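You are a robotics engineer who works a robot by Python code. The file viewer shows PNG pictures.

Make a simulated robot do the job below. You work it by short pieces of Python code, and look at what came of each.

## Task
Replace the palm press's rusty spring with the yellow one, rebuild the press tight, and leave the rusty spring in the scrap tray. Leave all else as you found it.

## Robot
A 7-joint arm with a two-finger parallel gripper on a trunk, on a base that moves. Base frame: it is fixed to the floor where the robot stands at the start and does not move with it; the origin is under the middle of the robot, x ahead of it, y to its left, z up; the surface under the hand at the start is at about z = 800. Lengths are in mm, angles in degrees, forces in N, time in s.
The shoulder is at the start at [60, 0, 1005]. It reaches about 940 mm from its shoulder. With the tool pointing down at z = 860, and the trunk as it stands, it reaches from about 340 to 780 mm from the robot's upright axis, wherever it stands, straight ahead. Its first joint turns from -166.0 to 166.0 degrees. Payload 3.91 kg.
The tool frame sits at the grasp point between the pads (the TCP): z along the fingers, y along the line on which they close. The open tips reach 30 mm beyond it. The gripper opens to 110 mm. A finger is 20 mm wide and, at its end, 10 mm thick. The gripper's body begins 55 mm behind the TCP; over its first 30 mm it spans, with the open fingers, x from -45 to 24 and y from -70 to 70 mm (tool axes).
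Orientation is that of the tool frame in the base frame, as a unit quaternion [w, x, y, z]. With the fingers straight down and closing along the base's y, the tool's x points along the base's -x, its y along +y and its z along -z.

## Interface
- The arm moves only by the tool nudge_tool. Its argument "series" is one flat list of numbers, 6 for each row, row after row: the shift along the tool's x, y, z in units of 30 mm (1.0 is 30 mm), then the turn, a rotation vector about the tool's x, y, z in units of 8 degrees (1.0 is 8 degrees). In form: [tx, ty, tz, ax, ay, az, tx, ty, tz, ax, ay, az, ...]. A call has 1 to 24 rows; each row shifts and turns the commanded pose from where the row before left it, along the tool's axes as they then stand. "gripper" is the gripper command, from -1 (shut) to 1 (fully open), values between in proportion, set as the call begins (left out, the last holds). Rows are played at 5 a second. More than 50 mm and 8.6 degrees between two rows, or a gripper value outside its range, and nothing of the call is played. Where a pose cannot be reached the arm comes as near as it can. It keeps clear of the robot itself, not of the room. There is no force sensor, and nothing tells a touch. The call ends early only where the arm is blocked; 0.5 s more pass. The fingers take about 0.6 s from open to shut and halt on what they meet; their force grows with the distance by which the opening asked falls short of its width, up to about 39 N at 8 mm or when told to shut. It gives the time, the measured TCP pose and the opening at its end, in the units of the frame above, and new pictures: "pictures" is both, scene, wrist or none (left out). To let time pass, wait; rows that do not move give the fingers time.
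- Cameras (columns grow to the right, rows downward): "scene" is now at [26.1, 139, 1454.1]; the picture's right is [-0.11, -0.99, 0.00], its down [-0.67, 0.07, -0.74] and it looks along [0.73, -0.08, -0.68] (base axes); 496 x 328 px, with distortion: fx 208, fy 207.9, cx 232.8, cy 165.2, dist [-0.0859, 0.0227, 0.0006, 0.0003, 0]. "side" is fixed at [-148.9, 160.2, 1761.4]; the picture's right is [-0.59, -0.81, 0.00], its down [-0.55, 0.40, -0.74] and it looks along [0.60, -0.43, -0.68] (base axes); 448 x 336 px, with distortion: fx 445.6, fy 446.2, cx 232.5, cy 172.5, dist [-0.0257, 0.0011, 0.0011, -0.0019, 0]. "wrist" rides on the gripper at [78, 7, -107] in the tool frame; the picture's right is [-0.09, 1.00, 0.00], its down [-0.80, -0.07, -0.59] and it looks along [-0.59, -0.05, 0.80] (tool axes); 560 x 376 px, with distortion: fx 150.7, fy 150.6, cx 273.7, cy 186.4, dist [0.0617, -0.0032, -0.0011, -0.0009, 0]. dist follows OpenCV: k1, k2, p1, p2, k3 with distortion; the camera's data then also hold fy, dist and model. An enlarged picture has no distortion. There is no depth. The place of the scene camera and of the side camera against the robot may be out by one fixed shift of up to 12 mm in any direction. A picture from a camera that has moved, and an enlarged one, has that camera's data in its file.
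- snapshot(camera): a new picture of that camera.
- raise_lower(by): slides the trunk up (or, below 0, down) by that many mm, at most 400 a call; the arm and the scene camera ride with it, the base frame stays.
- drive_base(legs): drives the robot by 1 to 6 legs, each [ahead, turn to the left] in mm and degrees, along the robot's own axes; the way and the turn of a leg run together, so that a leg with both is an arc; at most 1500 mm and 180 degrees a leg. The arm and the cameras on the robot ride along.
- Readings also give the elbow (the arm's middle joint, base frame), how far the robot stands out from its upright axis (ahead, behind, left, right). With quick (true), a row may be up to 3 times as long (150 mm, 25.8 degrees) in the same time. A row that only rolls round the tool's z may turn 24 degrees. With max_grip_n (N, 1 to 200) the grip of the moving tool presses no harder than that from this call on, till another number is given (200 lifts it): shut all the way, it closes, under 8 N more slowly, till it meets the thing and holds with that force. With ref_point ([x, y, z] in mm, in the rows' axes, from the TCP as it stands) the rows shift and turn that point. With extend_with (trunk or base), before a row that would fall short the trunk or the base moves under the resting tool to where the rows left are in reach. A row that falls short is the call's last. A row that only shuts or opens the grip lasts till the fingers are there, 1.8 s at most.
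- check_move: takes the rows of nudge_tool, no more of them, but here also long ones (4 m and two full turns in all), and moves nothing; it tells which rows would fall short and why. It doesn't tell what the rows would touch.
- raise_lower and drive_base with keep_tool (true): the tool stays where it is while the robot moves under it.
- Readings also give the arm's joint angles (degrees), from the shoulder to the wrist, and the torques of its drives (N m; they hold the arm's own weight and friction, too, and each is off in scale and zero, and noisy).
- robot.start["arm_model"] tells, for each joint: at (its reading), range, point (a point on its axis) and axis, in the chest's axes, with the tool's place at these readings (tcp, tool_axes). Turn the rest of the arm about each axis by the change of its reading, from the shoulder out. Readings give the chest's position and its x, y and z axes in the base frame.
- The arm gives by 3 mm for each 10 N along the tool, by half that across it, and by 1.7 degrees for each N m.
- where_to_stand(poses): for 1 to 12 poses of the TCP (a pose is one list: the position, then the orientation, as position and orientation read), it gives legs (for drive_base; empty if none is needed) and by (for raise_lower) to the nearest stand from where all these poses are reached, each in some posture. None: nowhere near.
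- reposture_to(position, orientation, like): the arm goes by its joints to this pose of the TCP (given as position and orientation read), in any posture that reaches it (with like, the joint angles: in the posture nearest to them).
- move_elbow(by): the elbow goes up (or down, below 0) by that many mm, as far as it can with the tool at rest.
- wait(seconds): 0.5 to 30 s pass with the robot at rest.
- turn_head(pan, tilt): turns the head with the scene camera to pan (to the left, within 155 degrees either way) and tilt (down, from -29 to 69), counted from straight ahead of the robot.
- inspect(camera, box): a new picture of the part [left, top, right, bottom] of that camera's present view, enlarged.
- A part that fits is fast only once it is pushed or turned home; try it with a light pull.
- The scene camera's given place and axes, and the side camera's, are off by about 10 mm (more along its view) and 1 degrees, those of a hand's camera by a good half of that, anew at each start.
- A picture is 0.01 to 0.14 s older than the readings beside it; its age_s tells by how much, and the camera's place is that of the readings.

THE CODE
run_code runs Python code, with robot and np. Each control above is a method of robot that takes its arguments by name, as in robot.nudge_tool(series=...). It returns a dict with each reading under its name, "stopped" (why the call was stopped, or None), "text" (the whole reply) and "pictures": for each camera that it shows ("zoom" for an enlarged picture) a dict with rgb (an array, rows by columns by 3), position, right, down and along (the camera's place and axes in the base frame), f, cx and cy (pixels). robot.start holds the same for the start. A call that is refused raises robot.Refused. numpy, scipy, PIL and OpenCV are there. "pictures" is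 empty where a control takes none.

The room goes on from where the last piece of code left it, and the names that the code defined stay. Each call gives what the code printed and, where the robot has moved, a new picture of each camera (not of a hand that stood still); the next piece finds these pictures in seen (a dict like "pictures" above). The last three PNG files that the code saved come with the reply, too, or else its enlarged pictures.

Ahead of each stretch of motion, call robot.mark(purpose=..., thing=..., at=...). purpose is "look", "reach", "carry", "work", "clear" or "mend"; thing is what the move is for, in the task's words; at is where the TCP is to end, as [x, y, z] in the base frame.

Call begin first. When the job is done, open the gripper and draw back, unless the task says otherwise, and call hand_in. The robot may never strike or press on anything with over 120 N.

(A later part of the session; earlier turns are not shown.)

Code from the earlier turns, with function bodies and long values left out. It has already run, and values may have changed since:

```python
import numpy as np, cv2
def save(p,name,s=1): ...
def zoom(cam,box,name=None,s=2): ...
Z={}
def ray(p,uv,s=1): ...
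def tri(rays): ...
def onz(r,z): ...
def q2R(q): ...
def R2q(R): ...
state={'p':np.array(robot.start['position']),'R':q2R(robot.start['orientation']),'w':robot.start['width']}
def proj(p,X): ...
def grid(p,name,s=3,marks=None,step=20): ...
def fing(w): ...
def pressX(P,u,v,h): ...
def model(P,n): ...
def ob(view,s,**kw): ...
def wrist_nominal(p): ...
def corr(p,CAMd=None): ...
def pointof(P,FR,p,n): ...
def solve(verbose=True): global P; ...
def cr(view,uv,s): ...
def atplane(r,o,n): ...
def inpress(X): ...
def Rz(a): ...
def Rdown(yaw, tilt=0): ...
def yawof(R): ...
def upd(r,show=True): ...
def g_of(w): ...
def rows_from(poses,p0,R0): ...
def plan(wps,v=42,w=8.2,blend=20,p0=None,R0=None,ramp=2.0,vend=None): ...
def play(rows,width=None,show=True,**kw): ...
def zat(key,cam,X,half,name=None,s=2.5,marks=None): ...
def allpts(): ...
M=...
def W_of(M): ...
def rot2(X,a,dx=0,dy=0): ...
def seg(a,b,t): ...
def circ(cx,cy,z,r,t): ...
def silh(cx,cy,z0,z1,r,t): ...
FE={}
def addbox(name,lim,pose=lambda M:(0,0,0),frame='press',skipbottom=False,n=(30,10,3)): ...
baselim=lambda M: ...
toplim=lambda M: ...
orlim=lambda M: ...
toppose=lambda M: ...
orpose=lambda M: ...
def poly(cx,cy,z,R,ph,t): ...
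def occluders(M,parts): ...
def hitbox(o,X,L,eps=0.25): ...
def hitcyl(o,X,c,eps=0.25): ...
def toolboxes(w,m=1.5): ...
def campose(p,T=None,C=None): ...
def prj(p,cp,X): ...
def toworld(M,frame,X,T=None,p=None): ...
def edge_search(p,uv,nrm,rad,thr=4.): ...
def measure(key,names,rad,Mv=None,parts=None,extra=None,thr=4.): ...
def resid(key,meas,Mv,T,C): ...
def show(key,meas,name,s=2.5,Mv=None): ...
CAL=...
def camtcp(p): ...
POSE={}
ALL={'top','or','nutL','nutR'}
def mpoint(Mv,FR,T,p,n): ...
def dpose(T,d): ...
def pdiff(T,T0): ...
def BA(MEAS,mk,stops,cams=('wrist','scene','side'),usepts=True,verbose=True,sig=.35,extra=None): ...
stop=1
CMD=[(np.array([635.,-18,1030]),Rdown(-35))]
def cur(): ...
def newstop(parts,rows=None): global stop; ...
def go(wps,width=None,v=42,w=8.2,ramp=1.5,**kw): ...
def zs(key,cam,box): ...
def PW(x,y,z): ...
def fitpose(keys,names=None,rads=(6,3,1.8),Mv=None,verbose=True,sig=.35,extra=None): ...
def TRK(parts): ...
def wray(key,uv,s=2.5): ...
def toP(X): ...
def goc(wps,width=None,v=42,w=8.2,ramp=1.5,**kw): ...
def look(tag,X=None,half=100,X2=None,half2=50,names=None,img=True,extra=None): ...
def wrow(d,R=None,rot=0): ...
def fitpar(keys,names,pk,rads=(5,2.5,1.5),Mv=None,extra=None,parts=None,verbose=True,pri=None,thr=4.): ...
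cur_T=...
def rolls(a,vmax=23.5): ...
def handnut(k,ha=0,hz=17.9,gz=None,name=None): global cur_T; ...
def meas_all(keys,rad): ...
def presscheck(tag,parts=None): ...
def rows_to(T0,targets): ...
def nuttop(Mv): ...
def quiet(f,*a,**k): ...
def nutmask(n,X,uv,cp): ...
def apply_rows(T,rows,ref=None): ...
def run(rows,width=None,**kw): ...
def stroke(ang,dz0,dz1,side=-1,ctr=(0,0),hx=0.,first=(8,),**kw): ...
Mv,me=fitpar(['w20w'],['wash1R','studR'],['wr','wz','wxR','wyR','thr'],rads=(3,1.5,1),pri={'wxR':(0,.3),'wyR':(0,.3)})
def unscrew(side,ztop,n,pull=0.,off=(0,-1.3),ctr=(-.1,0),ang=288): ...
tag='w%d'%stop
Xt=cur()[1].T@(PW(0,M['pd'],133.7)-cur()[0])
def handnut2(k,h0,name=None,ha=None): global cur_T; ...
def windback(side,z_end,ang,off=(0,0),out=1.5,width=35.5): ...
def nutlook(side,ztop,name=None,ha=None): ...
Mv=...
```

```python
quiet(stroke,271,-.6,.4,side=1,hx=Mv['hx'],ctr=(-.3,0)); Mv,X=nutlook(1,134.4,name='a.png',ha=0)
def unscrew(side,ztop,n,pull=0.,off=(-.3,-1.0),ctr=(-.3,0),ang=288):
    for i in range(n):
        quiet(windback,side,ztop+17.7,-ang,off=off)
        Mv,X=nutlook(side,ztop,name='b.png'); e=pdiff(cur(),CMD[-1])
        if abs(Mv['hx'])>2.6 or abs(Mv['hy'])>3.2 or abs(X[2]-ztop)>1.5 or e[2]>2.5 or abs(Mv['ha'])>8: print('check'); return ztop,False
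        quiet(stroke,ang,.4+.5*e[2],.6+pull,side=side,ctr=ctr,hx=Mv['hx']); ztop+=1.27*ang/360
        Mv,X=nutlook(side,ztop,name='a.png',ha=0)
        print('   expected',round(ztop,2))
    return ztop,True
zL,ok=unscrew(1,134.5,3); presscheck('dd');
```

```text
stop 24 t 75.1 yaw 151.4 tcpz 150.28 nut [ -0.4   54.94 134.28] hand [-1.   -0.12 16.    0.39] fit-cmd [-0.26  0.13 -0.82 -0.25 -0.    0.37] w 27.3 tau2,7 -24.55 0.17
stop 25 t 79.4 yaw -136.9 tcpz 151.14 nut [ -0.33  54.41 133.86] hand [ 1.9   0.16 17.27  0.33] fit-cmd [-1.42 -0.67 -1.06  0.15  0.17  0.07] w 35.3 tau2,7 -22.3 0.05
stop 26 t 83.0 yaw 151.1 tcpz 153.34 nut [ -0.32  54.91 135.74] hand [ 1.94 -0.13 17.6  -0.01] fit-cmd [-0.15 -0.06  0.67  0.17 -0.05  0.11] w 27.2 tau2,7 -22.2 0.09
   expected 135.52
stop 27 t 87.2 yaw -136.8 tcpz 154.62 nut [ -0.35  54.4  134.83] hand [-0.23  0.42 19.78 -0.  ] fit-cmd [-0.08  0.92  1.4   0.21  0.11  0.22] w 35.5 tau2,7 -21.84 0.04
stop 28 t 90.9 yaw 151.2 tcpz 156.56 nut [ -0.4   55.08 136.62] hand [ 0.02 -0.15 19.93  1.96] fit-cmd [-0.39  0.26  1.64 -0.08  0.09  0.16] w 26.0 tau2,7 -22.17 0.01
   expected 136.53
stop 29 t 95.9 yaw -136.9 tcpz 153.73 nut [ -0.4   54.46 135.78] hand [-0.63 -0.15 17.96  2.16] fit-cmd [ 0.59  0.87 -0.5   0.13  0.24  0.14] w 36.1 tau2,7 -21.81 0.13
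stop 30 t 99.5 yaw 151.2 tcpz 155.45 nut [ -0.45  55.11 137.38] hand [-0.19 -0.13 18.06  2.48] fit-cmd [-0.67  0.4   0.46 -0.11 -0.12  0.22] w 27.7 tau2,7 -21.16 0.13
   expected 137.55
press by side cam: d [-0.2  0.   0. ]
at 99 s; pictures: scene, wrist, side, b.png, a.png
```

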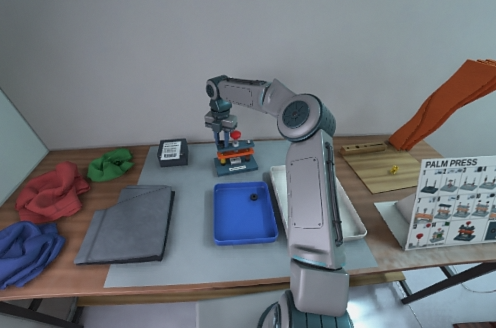

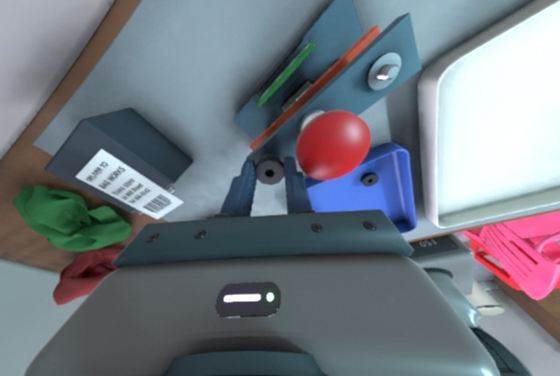

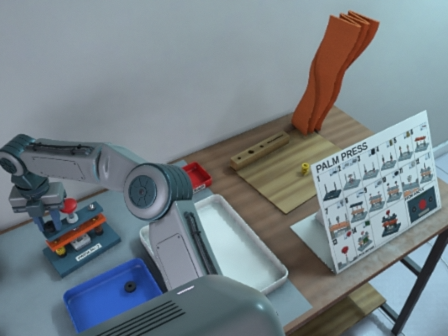

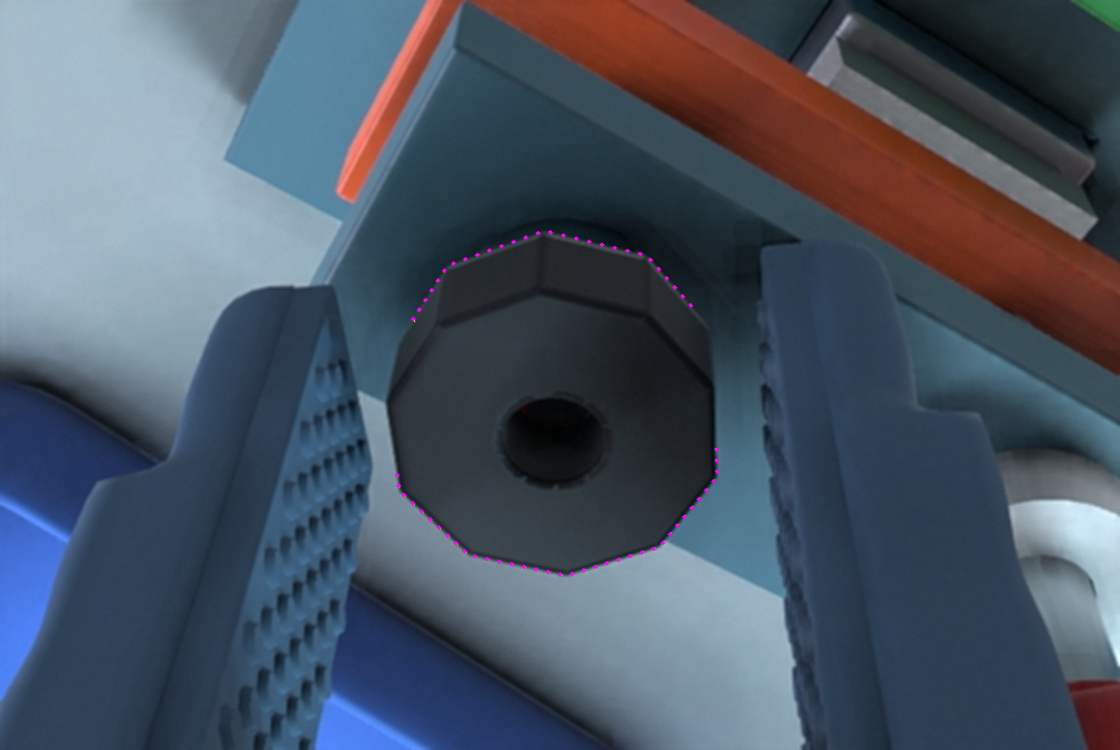

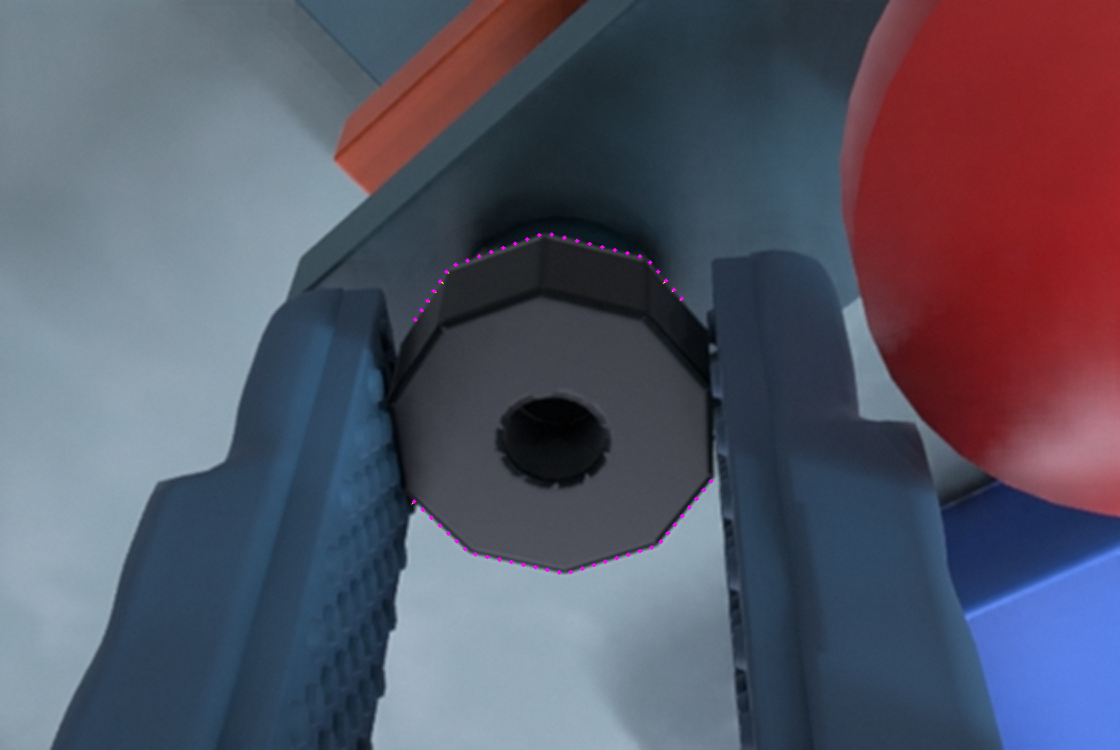

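```python
quiet(windback,1,137.4+17.7,-290,off=(-.3,-1.0))
Mv,X=nutlook(1,137.2,name='b.png'); e=pdiff(cur(),CMD[-1])
if not(abs(Mv['hx'])>2.6 or abs(Mv['hy'])>3.2 or e[2]>2.5 or abs(Mv['ha'])>8):
    h0=[Mv['hx'],0,Mv['hz']]
    quiet(stroke,326,.6+.5*e[2],3.2,side=1,ctr=(-.3,0),hx=Mv['hx'])
    Mv,X=nutlook(1,140.5,name='a.png',ha=0); print(state['r']['joint angles'],state['r']['joint torques'])
    zat('s11','scene',PW(0,20,125),42,'c.png',2.5);
```

```text
stop 31 t 103.8 yaw -138.9 tcpz 154.67 nut [ -0.35  54.95 136.84] hand [ 0.58  0.31 17.83  0.15] fit-cmd [-0.66  0.95 -0.43 -0.06  0.13  0.11] w 35.8 tau2,7 -21.88 0.02
stop 32 t 107.6 yaw -172.7 tcpz 158.14 nut [ -1.49  55.39 139.77] hand [-0.78 -0.31 18.38 -2.43] fit-cmd [ 0.21  0.39 -0.54 -0.36  0.23  0.27] w 26.0 tau2,7 -21.89 0.13
[17.7, 56.6, 59.4, 66.0, -47.1, 80.5, -152.1] [-1.26, -21.89, 7.68, -5.39, 0.41, 0.47, 0.13]
at 108 s; pictures: scene, wrist, side, b.png, a.png, c.png
```

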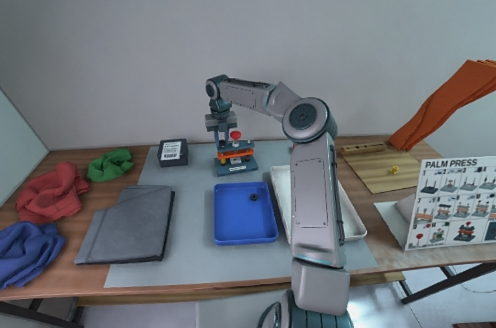

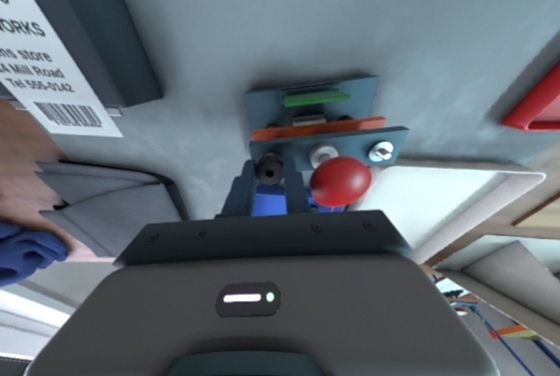

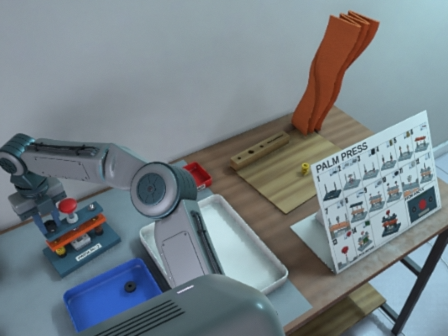

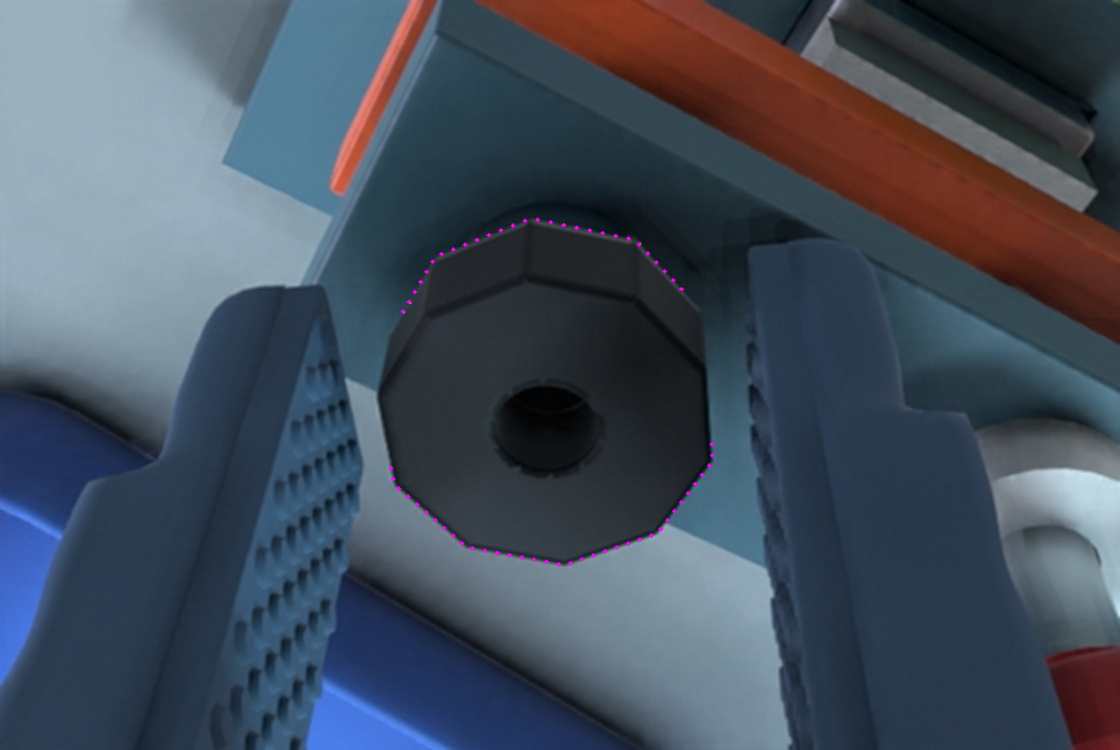

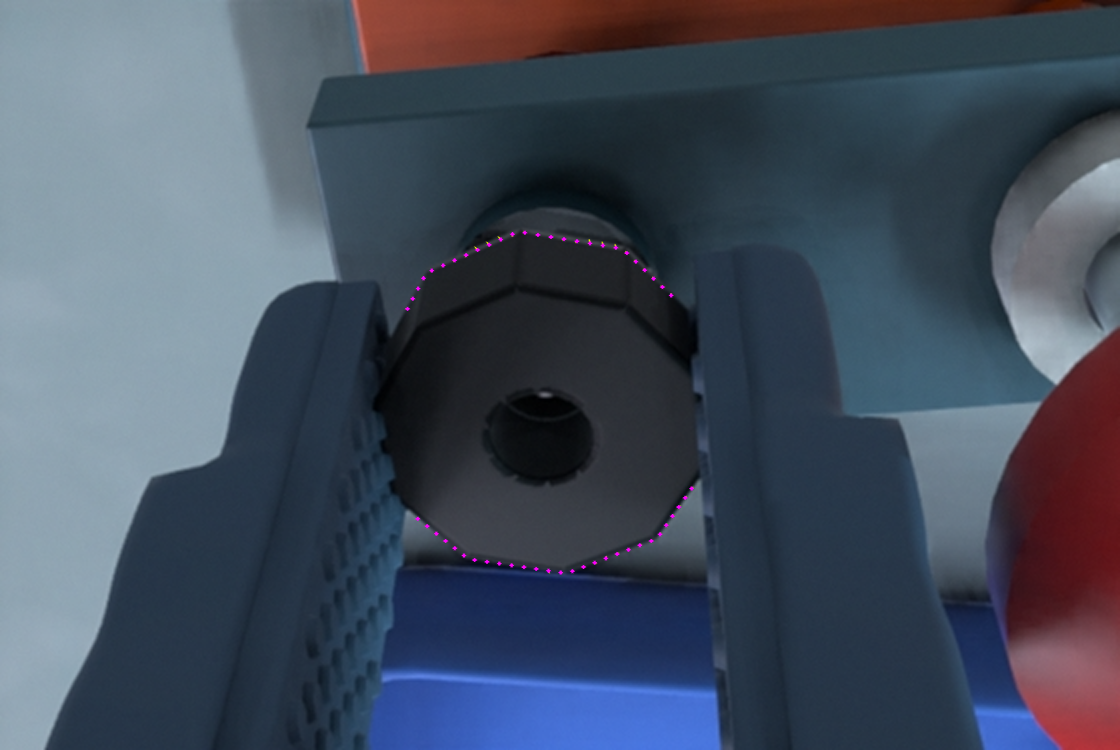

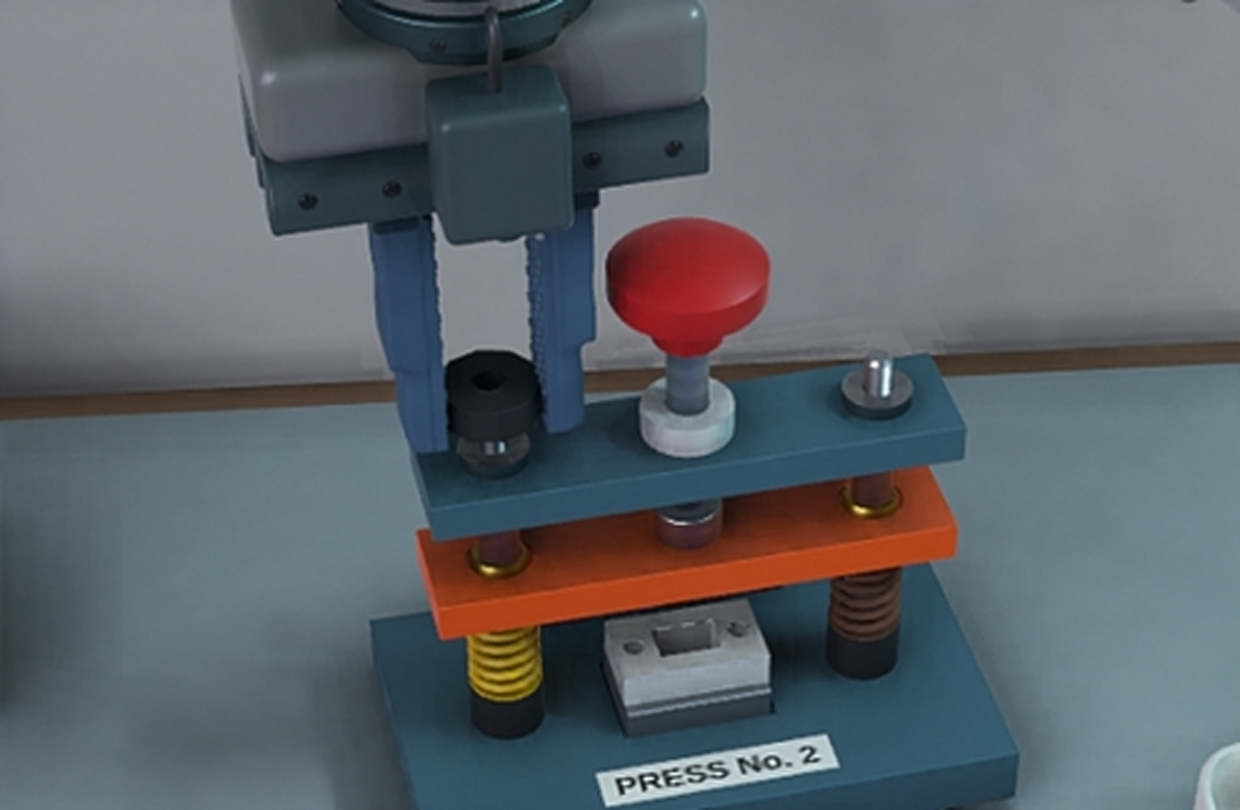

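```python
RAW={}
def raw(tag,cams=('wrist',)):
    for c in cams:
        f=robot.snapshot(camera=c)['pictures'][c]; H,W=f['rgb'].shape[:2]
        K=np.array([[f['f'],0,f['cx']],[0,f['fy'],f['cy']],[0,0,1]]); s=1.5
        K2=np.array([[f['f']*s,0,f['cx']*s],[0,f['f']*s,f['cy']*s],[0,0,1]])
        m1,m2=cv2.initUndistortRectifyMap(K,np.array(f['dist']),None,K2,(int(W*s),int(H*s)),cv2.CV_32FC1)
        Z[tag+c[:2]]=dict(f,rgb=cv2.remap(f['rgb'],m1,m2,cv2.INTER_CUBIC),f=K2[0,0],cx=K2[0,2],cy=K2[1,2],cam=c,stop=stop,parts=set(state['parts']),w=state['w'],held=list(state.get('held',[])),tp=state['p'].copy(),tR=state['R'].copy())
raw('r32')
zat('t32','wrist',[600,-100,830],70)
robot.mark(purpose='carry',thing='left nut to the blue tray',at=[500,80,834])
y1=yawof(CMD[-1][1])%360
goc([(PW(-.3,M['pd']+.3,172),Rdown(y1),10),(PW(-40,M['pd']+6,182),Rdown(y1-10)),([565,90,945],Rdown(150)),([503,80,875],Rdown(128)),([500,80,848],Rdown(125)),([500,80,834],Rdown(125),7)],ramp=1.5,max_grip_n=12)
raw('r33',('wrist','scene')); grid(Z['r33wr'],'a.png',1.5)
zat('w33f','wrist',cur()[0]+cur()[1]@np.array([0,0,28]),50); Mv=handnut2('w33f',[0,0,18,3],'b.png')
```

```text
t 110.5 p [497.5  78.8 834.4] yaw 125.23 zax [0.15 0.05] w 26.6 stop None 
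   q [25.1, 38.8, 44.5, 117.2, -41.9, 41.0, -78.9] tau [-0.77, -14.28, 5.11, -5.14, -0.15, 0.11, 0.08] chest [0.3, 0.3, 1006.6]
   stop 33 rows 13 read-cmd [-2.12 -0.54  0.29  0.05 -0.13  0.3 ]
   nut in hand [-0.79 -0.25 18.49 -1.52] inliers 50 / 53
at 111 s; pictures: scene, wrist, side, a.png, b.png
```

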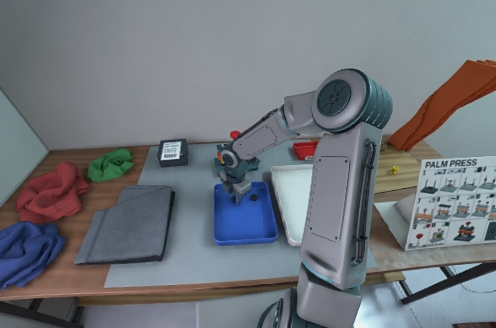

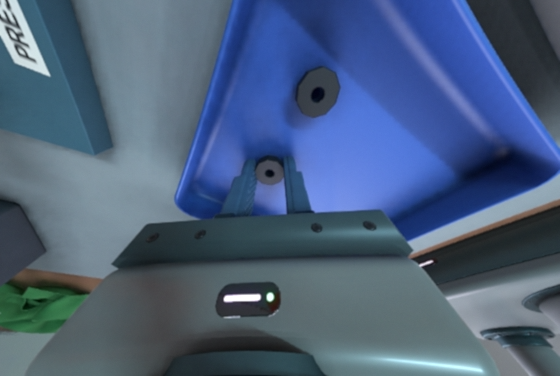

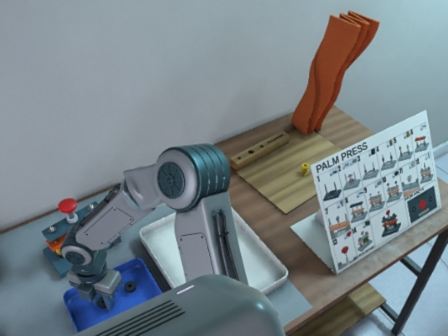

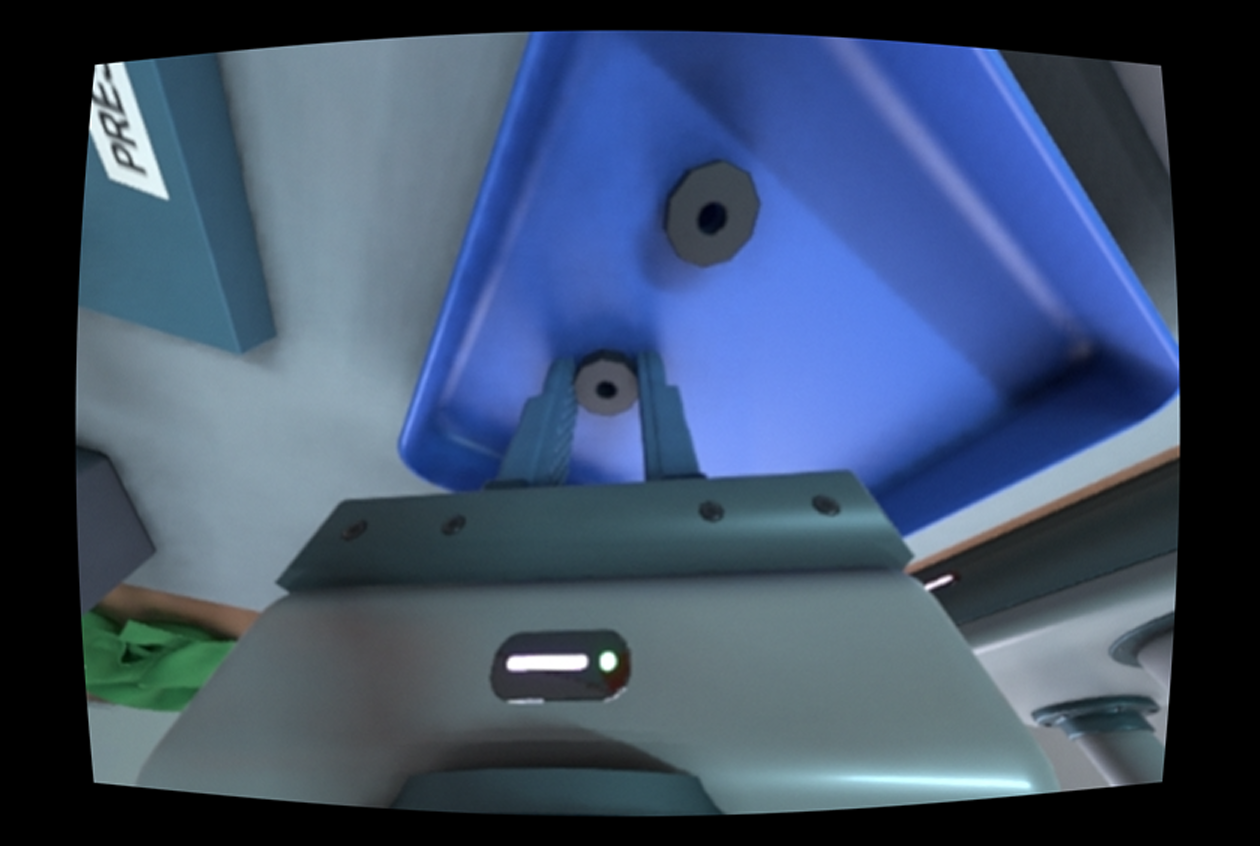

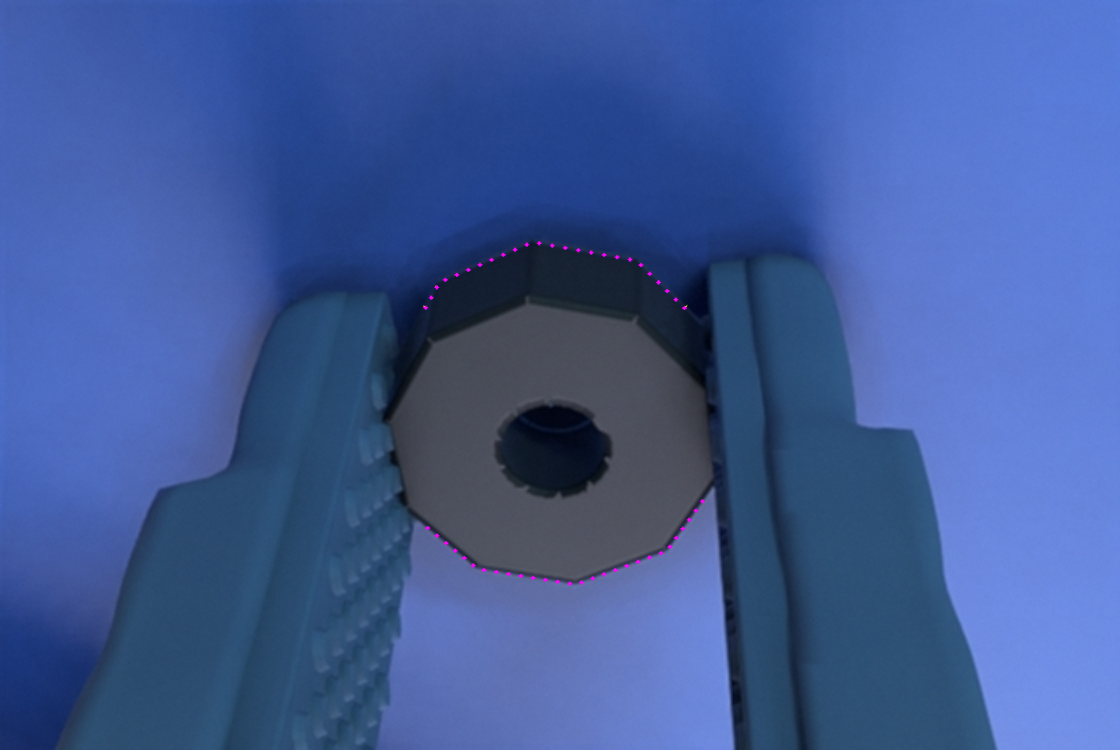

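```python
zat('w33p','wrist',PW(-45,45,10),70); fitpose(['w33p'],names=[k for k in FE if k[:3] in('bas','lab')])
M.update(qx=500.,qy=5.,qz=818.,qa=9.)
FE['qnut']=('loop','world',lambda M,t:poly(M['qx'],M['qy'],M['qz'],M['nR'],M['qa'],t),80)
zat('w33n','wrist',[500,5,815],48)
Mv,me=fitpar(['w33n'],['qnut'],['qx','qy','qz','qa'],rads=(14,7,3,1.5)); show('w33n',me['w33n'],'a.png',2,Mv); NUTR=[Mv[k] for k in('qx','qy','qz','qa')]
def rrect(cx,cy,a,hx,hy,r,z,t):
    u=t[:,0]*8; k=np.floor(u).astype(int); f=u-k; q=k//2; out=np.zeros((len(u),3)); out[:,2]=z
    C=np.array([[hx-r,hy-r],[-(hx-r),hy-r],[-(hx-r),-(hy-r)],[hx-r,-(hy-r)]])
    arc=k%2==0; ang=np.where(arc,(q+f)*np.pi/2,(q+1)*np.pi/2); c=np.where(arc[:,None],C[q%4],C[q%4]*(1-f[:,None])+C[(q+1)%4]*f[:,None])
    out[:,0]=c[:,0]+r*np.cos(ang); out[:,1]=c[:,1]+r*np.sin(ang); return rot2(out,a,cx,cy)
M.update(Bx=445.,By=60.,Ba=0.,Bhx=118.,Bhy=103.,Br=20.,Bz=832.,Wx=466.,Wy=-207.,Wa=-2.,Whx=168.,Why=129.,Wr=22.,Wz=832.)
FE['Brim']=('loop','world',lambda M,t:rrect(M['Bx'],M['By'],M['Ba'],M['Bhx'],M['Bhy'],M['Br'],M['Bz'],t),160)
FE['Wrim']=('loop','world',lambda M,t:rrect(M['Wx'],M['Wy'],M['Wa'],M['Whx'],M['Why'],M['Wr'],M['Wz'],t),160)
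f=robot.start['pictures']['wrist']; H,W=f['rgb'].shape[:2]; K=np.array([[f['f'],0,f['cx']],[0,f['fy'],f['cy']],[0,0,1]]); s=1.5
K2=np.array([[f['f']*s,0,f['cx']*s],[0,f['f']*s,f['cy']*s],[0,0,1]]); m1,m2=cv2.initUndistortRectifyMap(K,np.array(f['dist']),None,K2,(int(W*s),int(H*s)),cv2.CV_32FC1)
Z['r0wr']=dict(f,rgb=cv2.remap(f['rgb'],m1,m2,cv2.INTER_CUBIC),f=K2[0,0],cx=K2[0,2],cy=K2[1,2],cam='wrist',stop=0,parts=set(ALL),w=110.2)
show('r0wr',measure('r0wr',['Brim','Wrim'],5),'b.png',1.8); show('scene_tr',measure('scene_tr',['Brim','Wrim'],5),'c.png',2.5)
```

```text
fit [498.25  78.63 834.43] inpress [-190.15   48.     31.17] yaw 125.25 zax [0.16 0.05] | med 0.11 n 20 sd [0.34 0.32 0.47 0.12 0.12 0.11]
    -tcp [ 0.75 -0.17  0.03  0.   -0.01  0.02] -cam [ 0.2  -1.62  0.14  0.   -0.05 -0.13] -cmd [-1.75 -1.37  0.43  0.05 -0.16  0.25]
    qx=500.23(0.01) qy=7.50(0.01) qz=817.04(0.05) qa=9.22(0.11) | med 0.15 n 80
at 111 s; pictures: a.png, b.png, c.png
```

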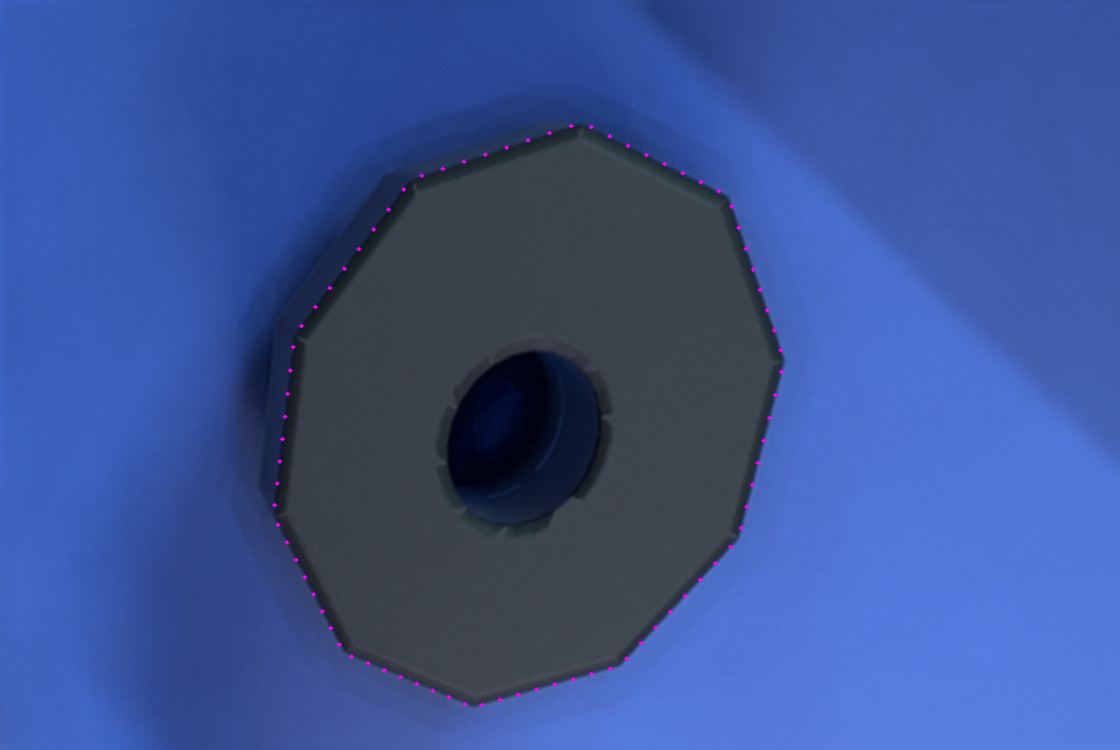

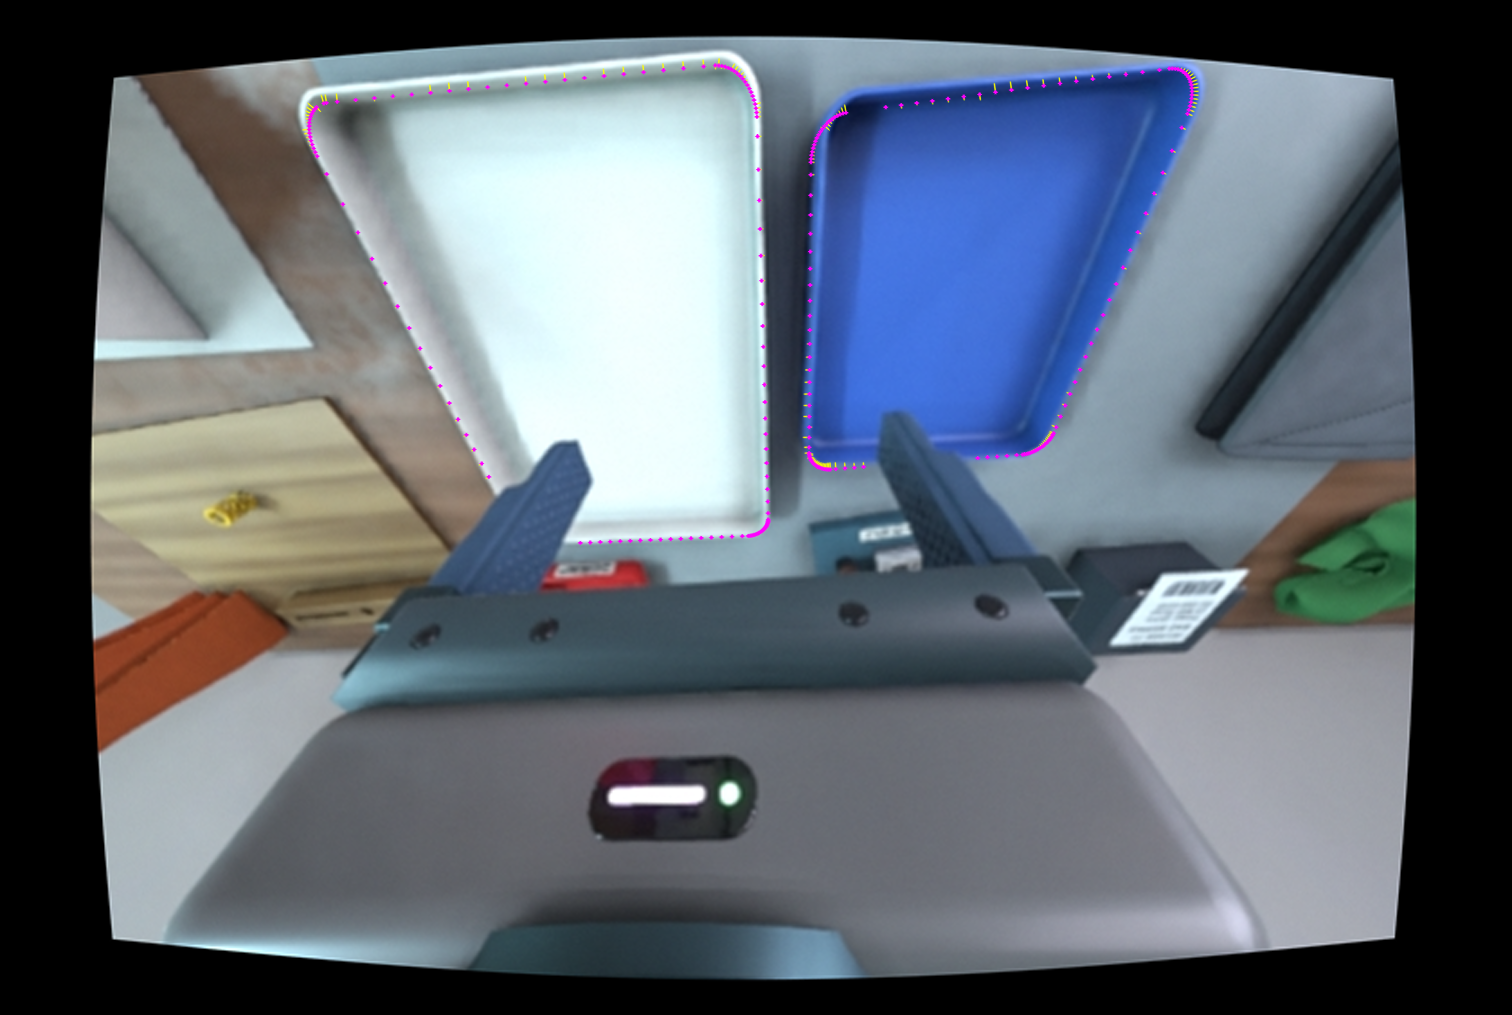

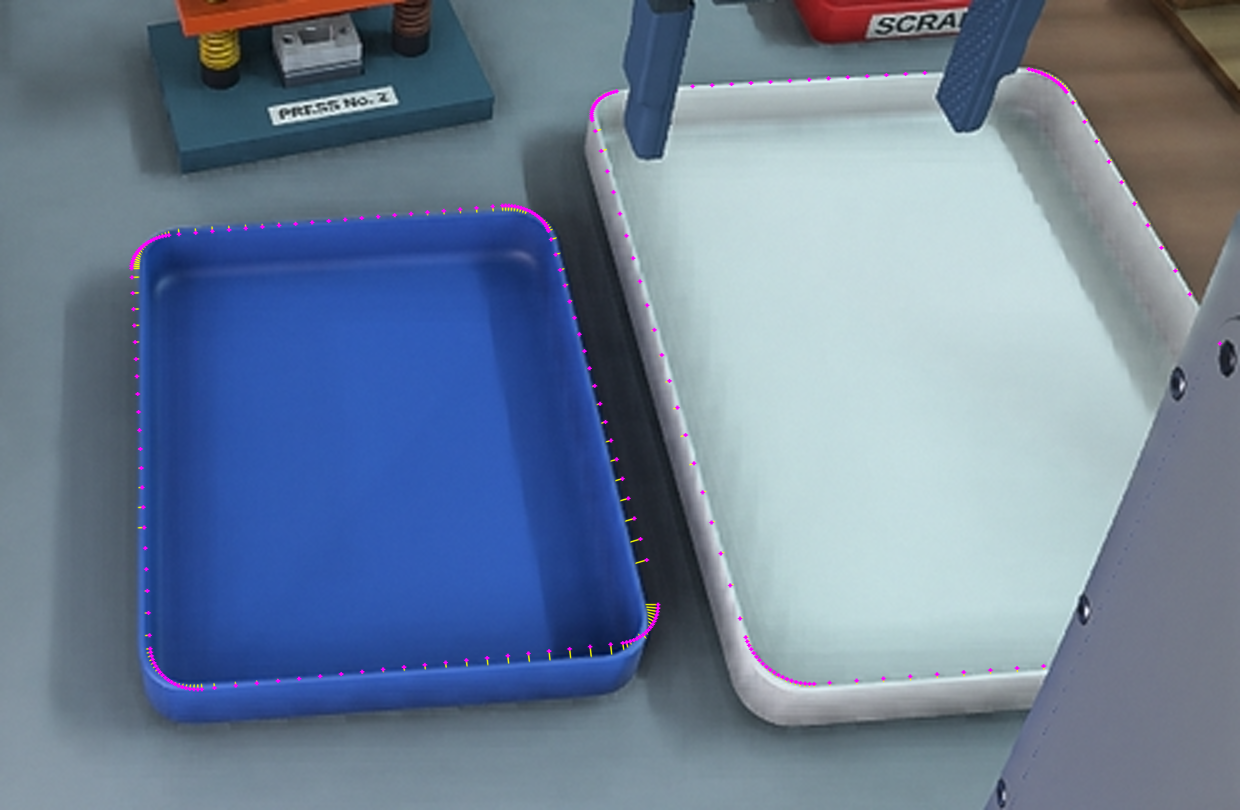

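```python
def farmask(n,X,uv,cp):
    c=np.array([M[n[0]+'x'],M[n[0]+'y'],0]); d=np.roll(X,-1,0)-np.roll(X,1,0); nr=np.c_[d[:,1],-d[:,0]]; nr/=np.linalg.norm(nr,axis=1)[:,None]
    v=(X-cp[0]); v/=np.linalg.norm(v,axis=1)[:,None]
    return (nr*v[:,:2]).sum(1)>.03
M.update(Ba=-2.,Bhx=120,Bx=443)
ks=['r0wr','scene_tr','r33wr','w17t','r32wr','t32','w1','w2','w5','w19','w20']
Mv,me=fitpar(ks,['Brim'],['Bx','By','Ba','Bhx','Bhy','Br','Bz'],rads=(14,8,4,2),extra=farmask); M.update({k:Mv[k] for k in('Bx','By','Ba','Bhx','Bhy','Br','Bz')})
print({k:(len(resid(k,m,M,POSE[Z[k]['stop']],CAL)),np.median(resid(k,m,M,POSE[Z[k]['stop']],CAL)).round(2)) for k,m in me.items() if m})
Mv,me2=fitpar(ks,['Wrim'],['Wx','Wy','Wa','Whx','Why','Wr','Wz'],rads=(14,8,4,2),extra=farmask); M.update({k:Mv[k] for k in('Wx','Wy','Wa','Whx','Why','Wr','Wz')})
print({k:(len(resid(k,m,M,POSE[Z[k]['stop']],CAL)),np.median(resid(k,m,M,POSE[Z[k]['stop']],CAL)).round(2)) for k,m in me2.items() if m})
show('r33wr',me['r33wr']+me2['r33wr'],'a.png',1.6); show('r0wr',me['r0wr']+me2['r0wr'],'b.png',1.6); show('t32',me['t32']+me2['t32'],'c.png',2)
```

```text
Bx=442.58(0.03) By=60.85(0.04) Ba=-2.44(0.02) Bhx=118.56(0.04) Bhy=102.32(0.05) Br=22.09(0.22) Bz=833.72(0.07) | med 0.39 n 268
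{'r0wr': (85, 0.6), 'scene_tr': (106, -0.27), 'r33wr': (46, -0.08), 'w17t': (15, 0.27), 'w2': (9, -0.24), 'w20': (7, -1.25)}
    Wx=463.42(0.06) Wy=-205.73(0.10) Wa=-2.28(0.03) Whx=167.37(0.08) Why=129.05(0.11) Wr=21.41(0.30) Wz=835.94(0.17) | med 0.29 n 199
{'r0wr': (115, 0.09), 'scene_tr': (53, 0.22), 'r32wr': (25, -0.64), 'w1': (6, -0.19)}
at 111 s; pictures: a.png, b.png, c.png
```

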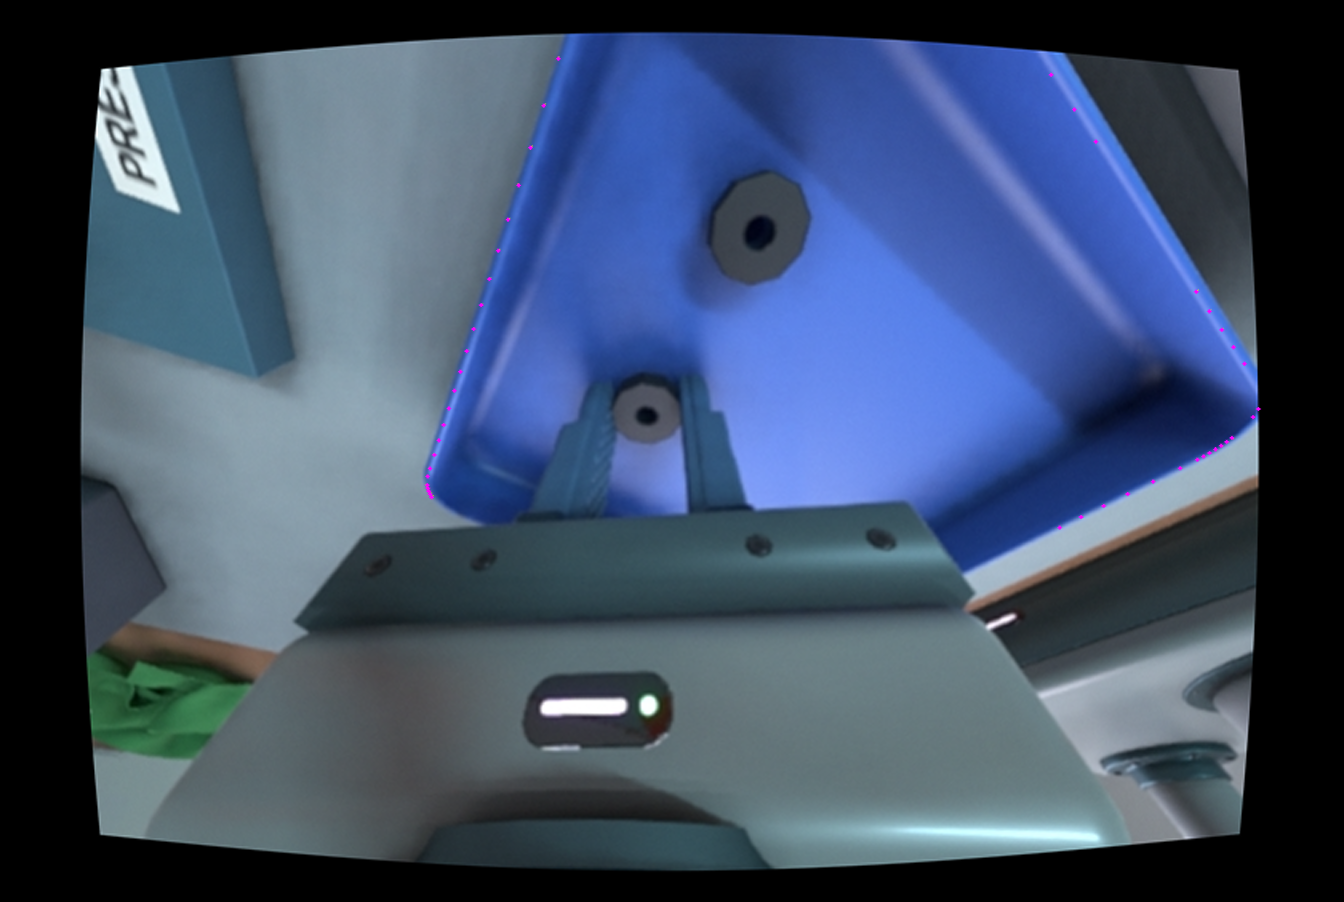

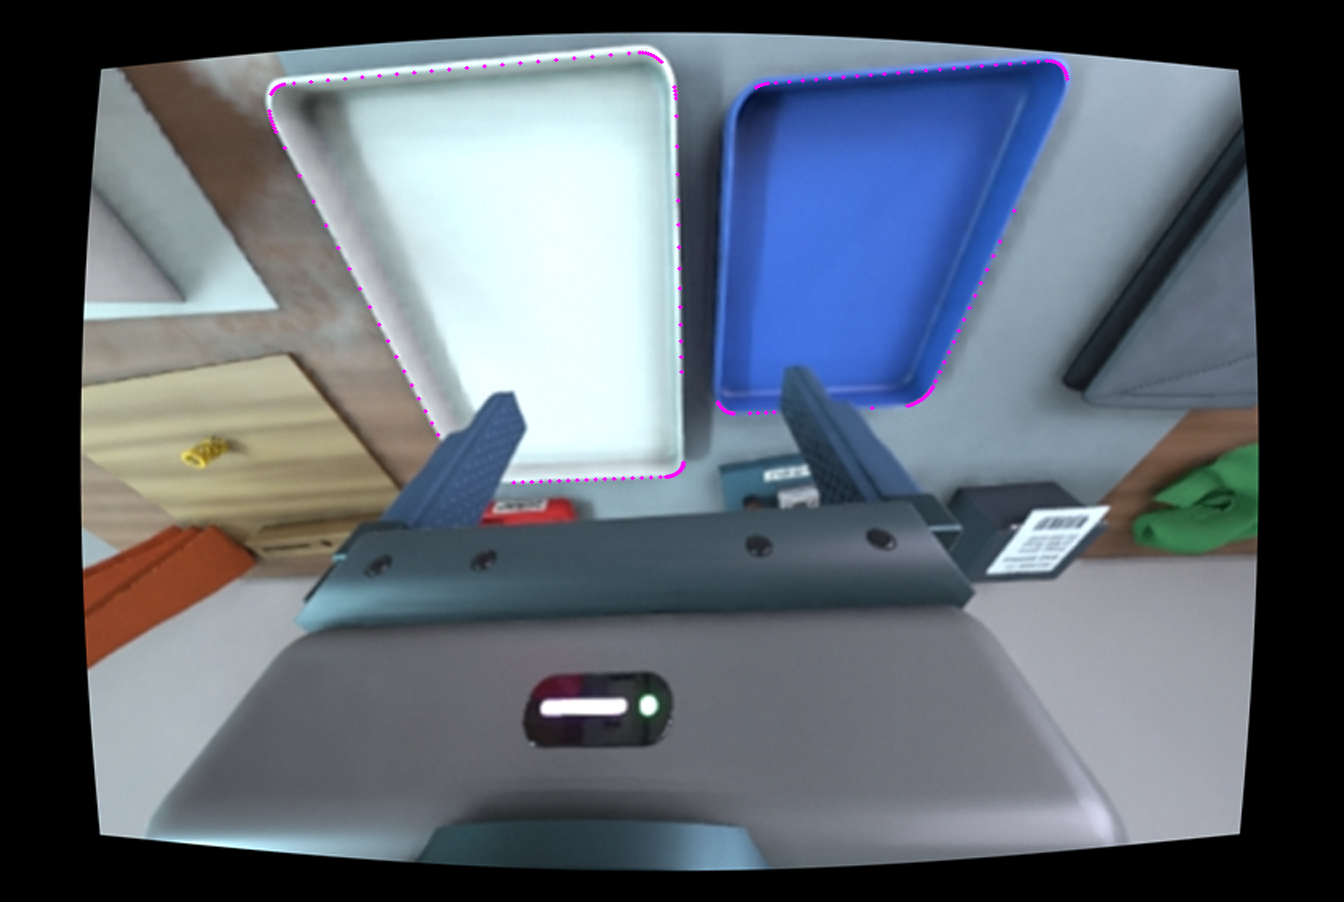

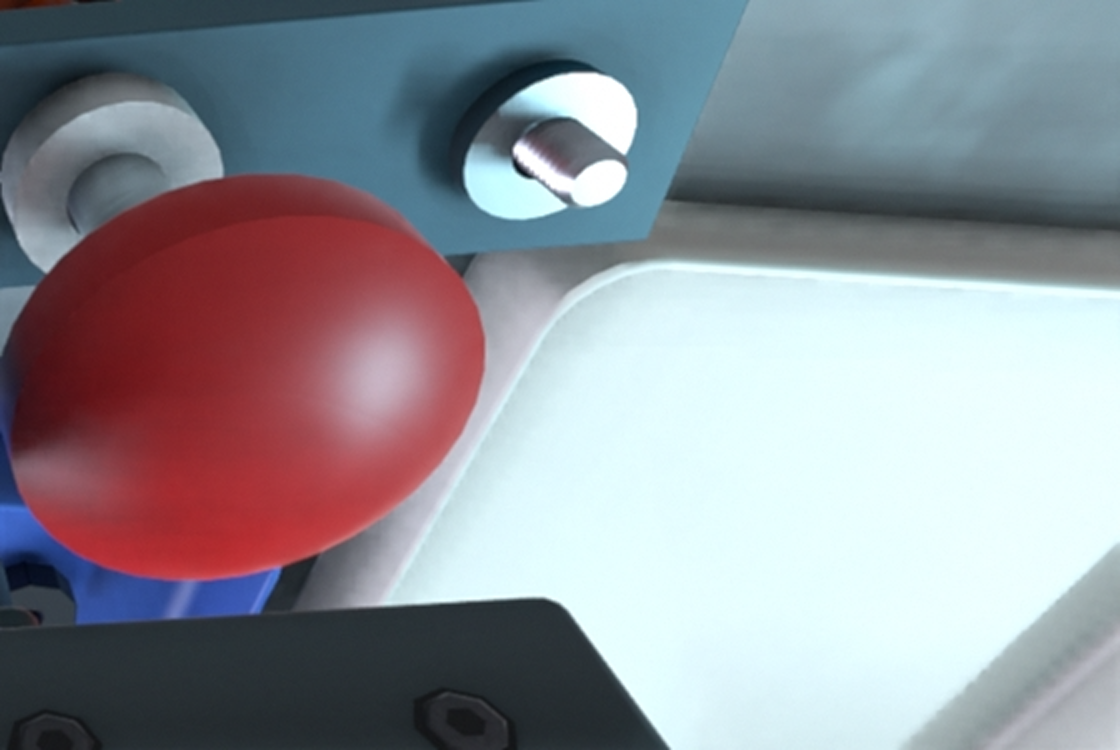

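```python
robot.mark(purpose='clear',thing='left nut',at=[500,80,834])
run([np.zeros(6)],width=36)
zat('w34f','wrist',cur()[0]+cur()[1]@np.array([0,0,28]),50); Mv=handnut2('w34f',[0,0,18,3],'c.png')
NUTL=list(cur()[0]+cur()[1]@np.array([Mv['hx'],Mv['hy'],Mv['hz']]))+[yawof(cur()[1])-Mv['ha']]; print(NUTL)
robot.mark(purpose='reach',thing='top plate of the palm press',at=PW(0,29.5,134).round().tolist())
yp=M['yaw']+90
goc([([502,80,885],Rdown(122)),([575,86,985],Rdown(108)),(PW(-15,36,205),Rdown(yp)),(PW(0,31,185),Rdown(yp)),(PW(0,29.8,160),None,25),(PW(0,29.8,134),None,13)],width=45,max_grip_n=200)
look('w35',PW(0,-25,90),130);
```

```text
t 111.1 p [497.6  78.9 834.3] yaw 125.33 zax [ 0. -0.] w 35.7 stop None 
   q [25.1, 38.8, 44.5, 117.1, -41.9, 41.1, -79.0] tau [-0.34, -14.98, 5.76, -4.49, -0.08, 0.14, 0.08] chest [0.4, 0.3, 1006.6]
   stop 34 rows 1 read-cmd [-1.99 -0.46  0.16  0.02 -0.03  0.38]
   nut in hand [-0.64 -0.17 18.2  -1.53] inliers 55 / 64
[497.78380004669435, 80.16723649589501, 815.9590153973335, 126.91211220219428]
t 113.9 p [686.8  85.5 937.3] yaw 97.38 zax [0.07 0.25] w 44.2 stop None 
   q [13.3, 51.1, 40.7, 67.8, -32.2, 71.8, -71.3] tau [0.09, -22.27, 5.99, -6.74, -0.06, 0.07, 0.11] chest [0.1, -0.7, 1004.7]
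   stop 35 rows 12 read-cmd [-1.41  1.73 -0.2   0.17 -0.13  0.35]
fit [688.56  84.45 937.88] inpress [ -0.55  30.59 134.63] yaw 97.31 zax [0.09 0.05] | med 0.25 n 142 sd [0.06 0.12 0.21 0.06 0.04 0.04]
    -tcp [ 1.76 -1.05  0.58 -0.2  -0.03 -0.07] -cam [-0.1  -1.19  0.96 -0.05  0.09  0.  ] -cmd [-0.64  0.71  0.63  0.05 -0.09  0.32]
at 114 s; pictures: scene, wrist, side, c.png, a.png, b.png
```

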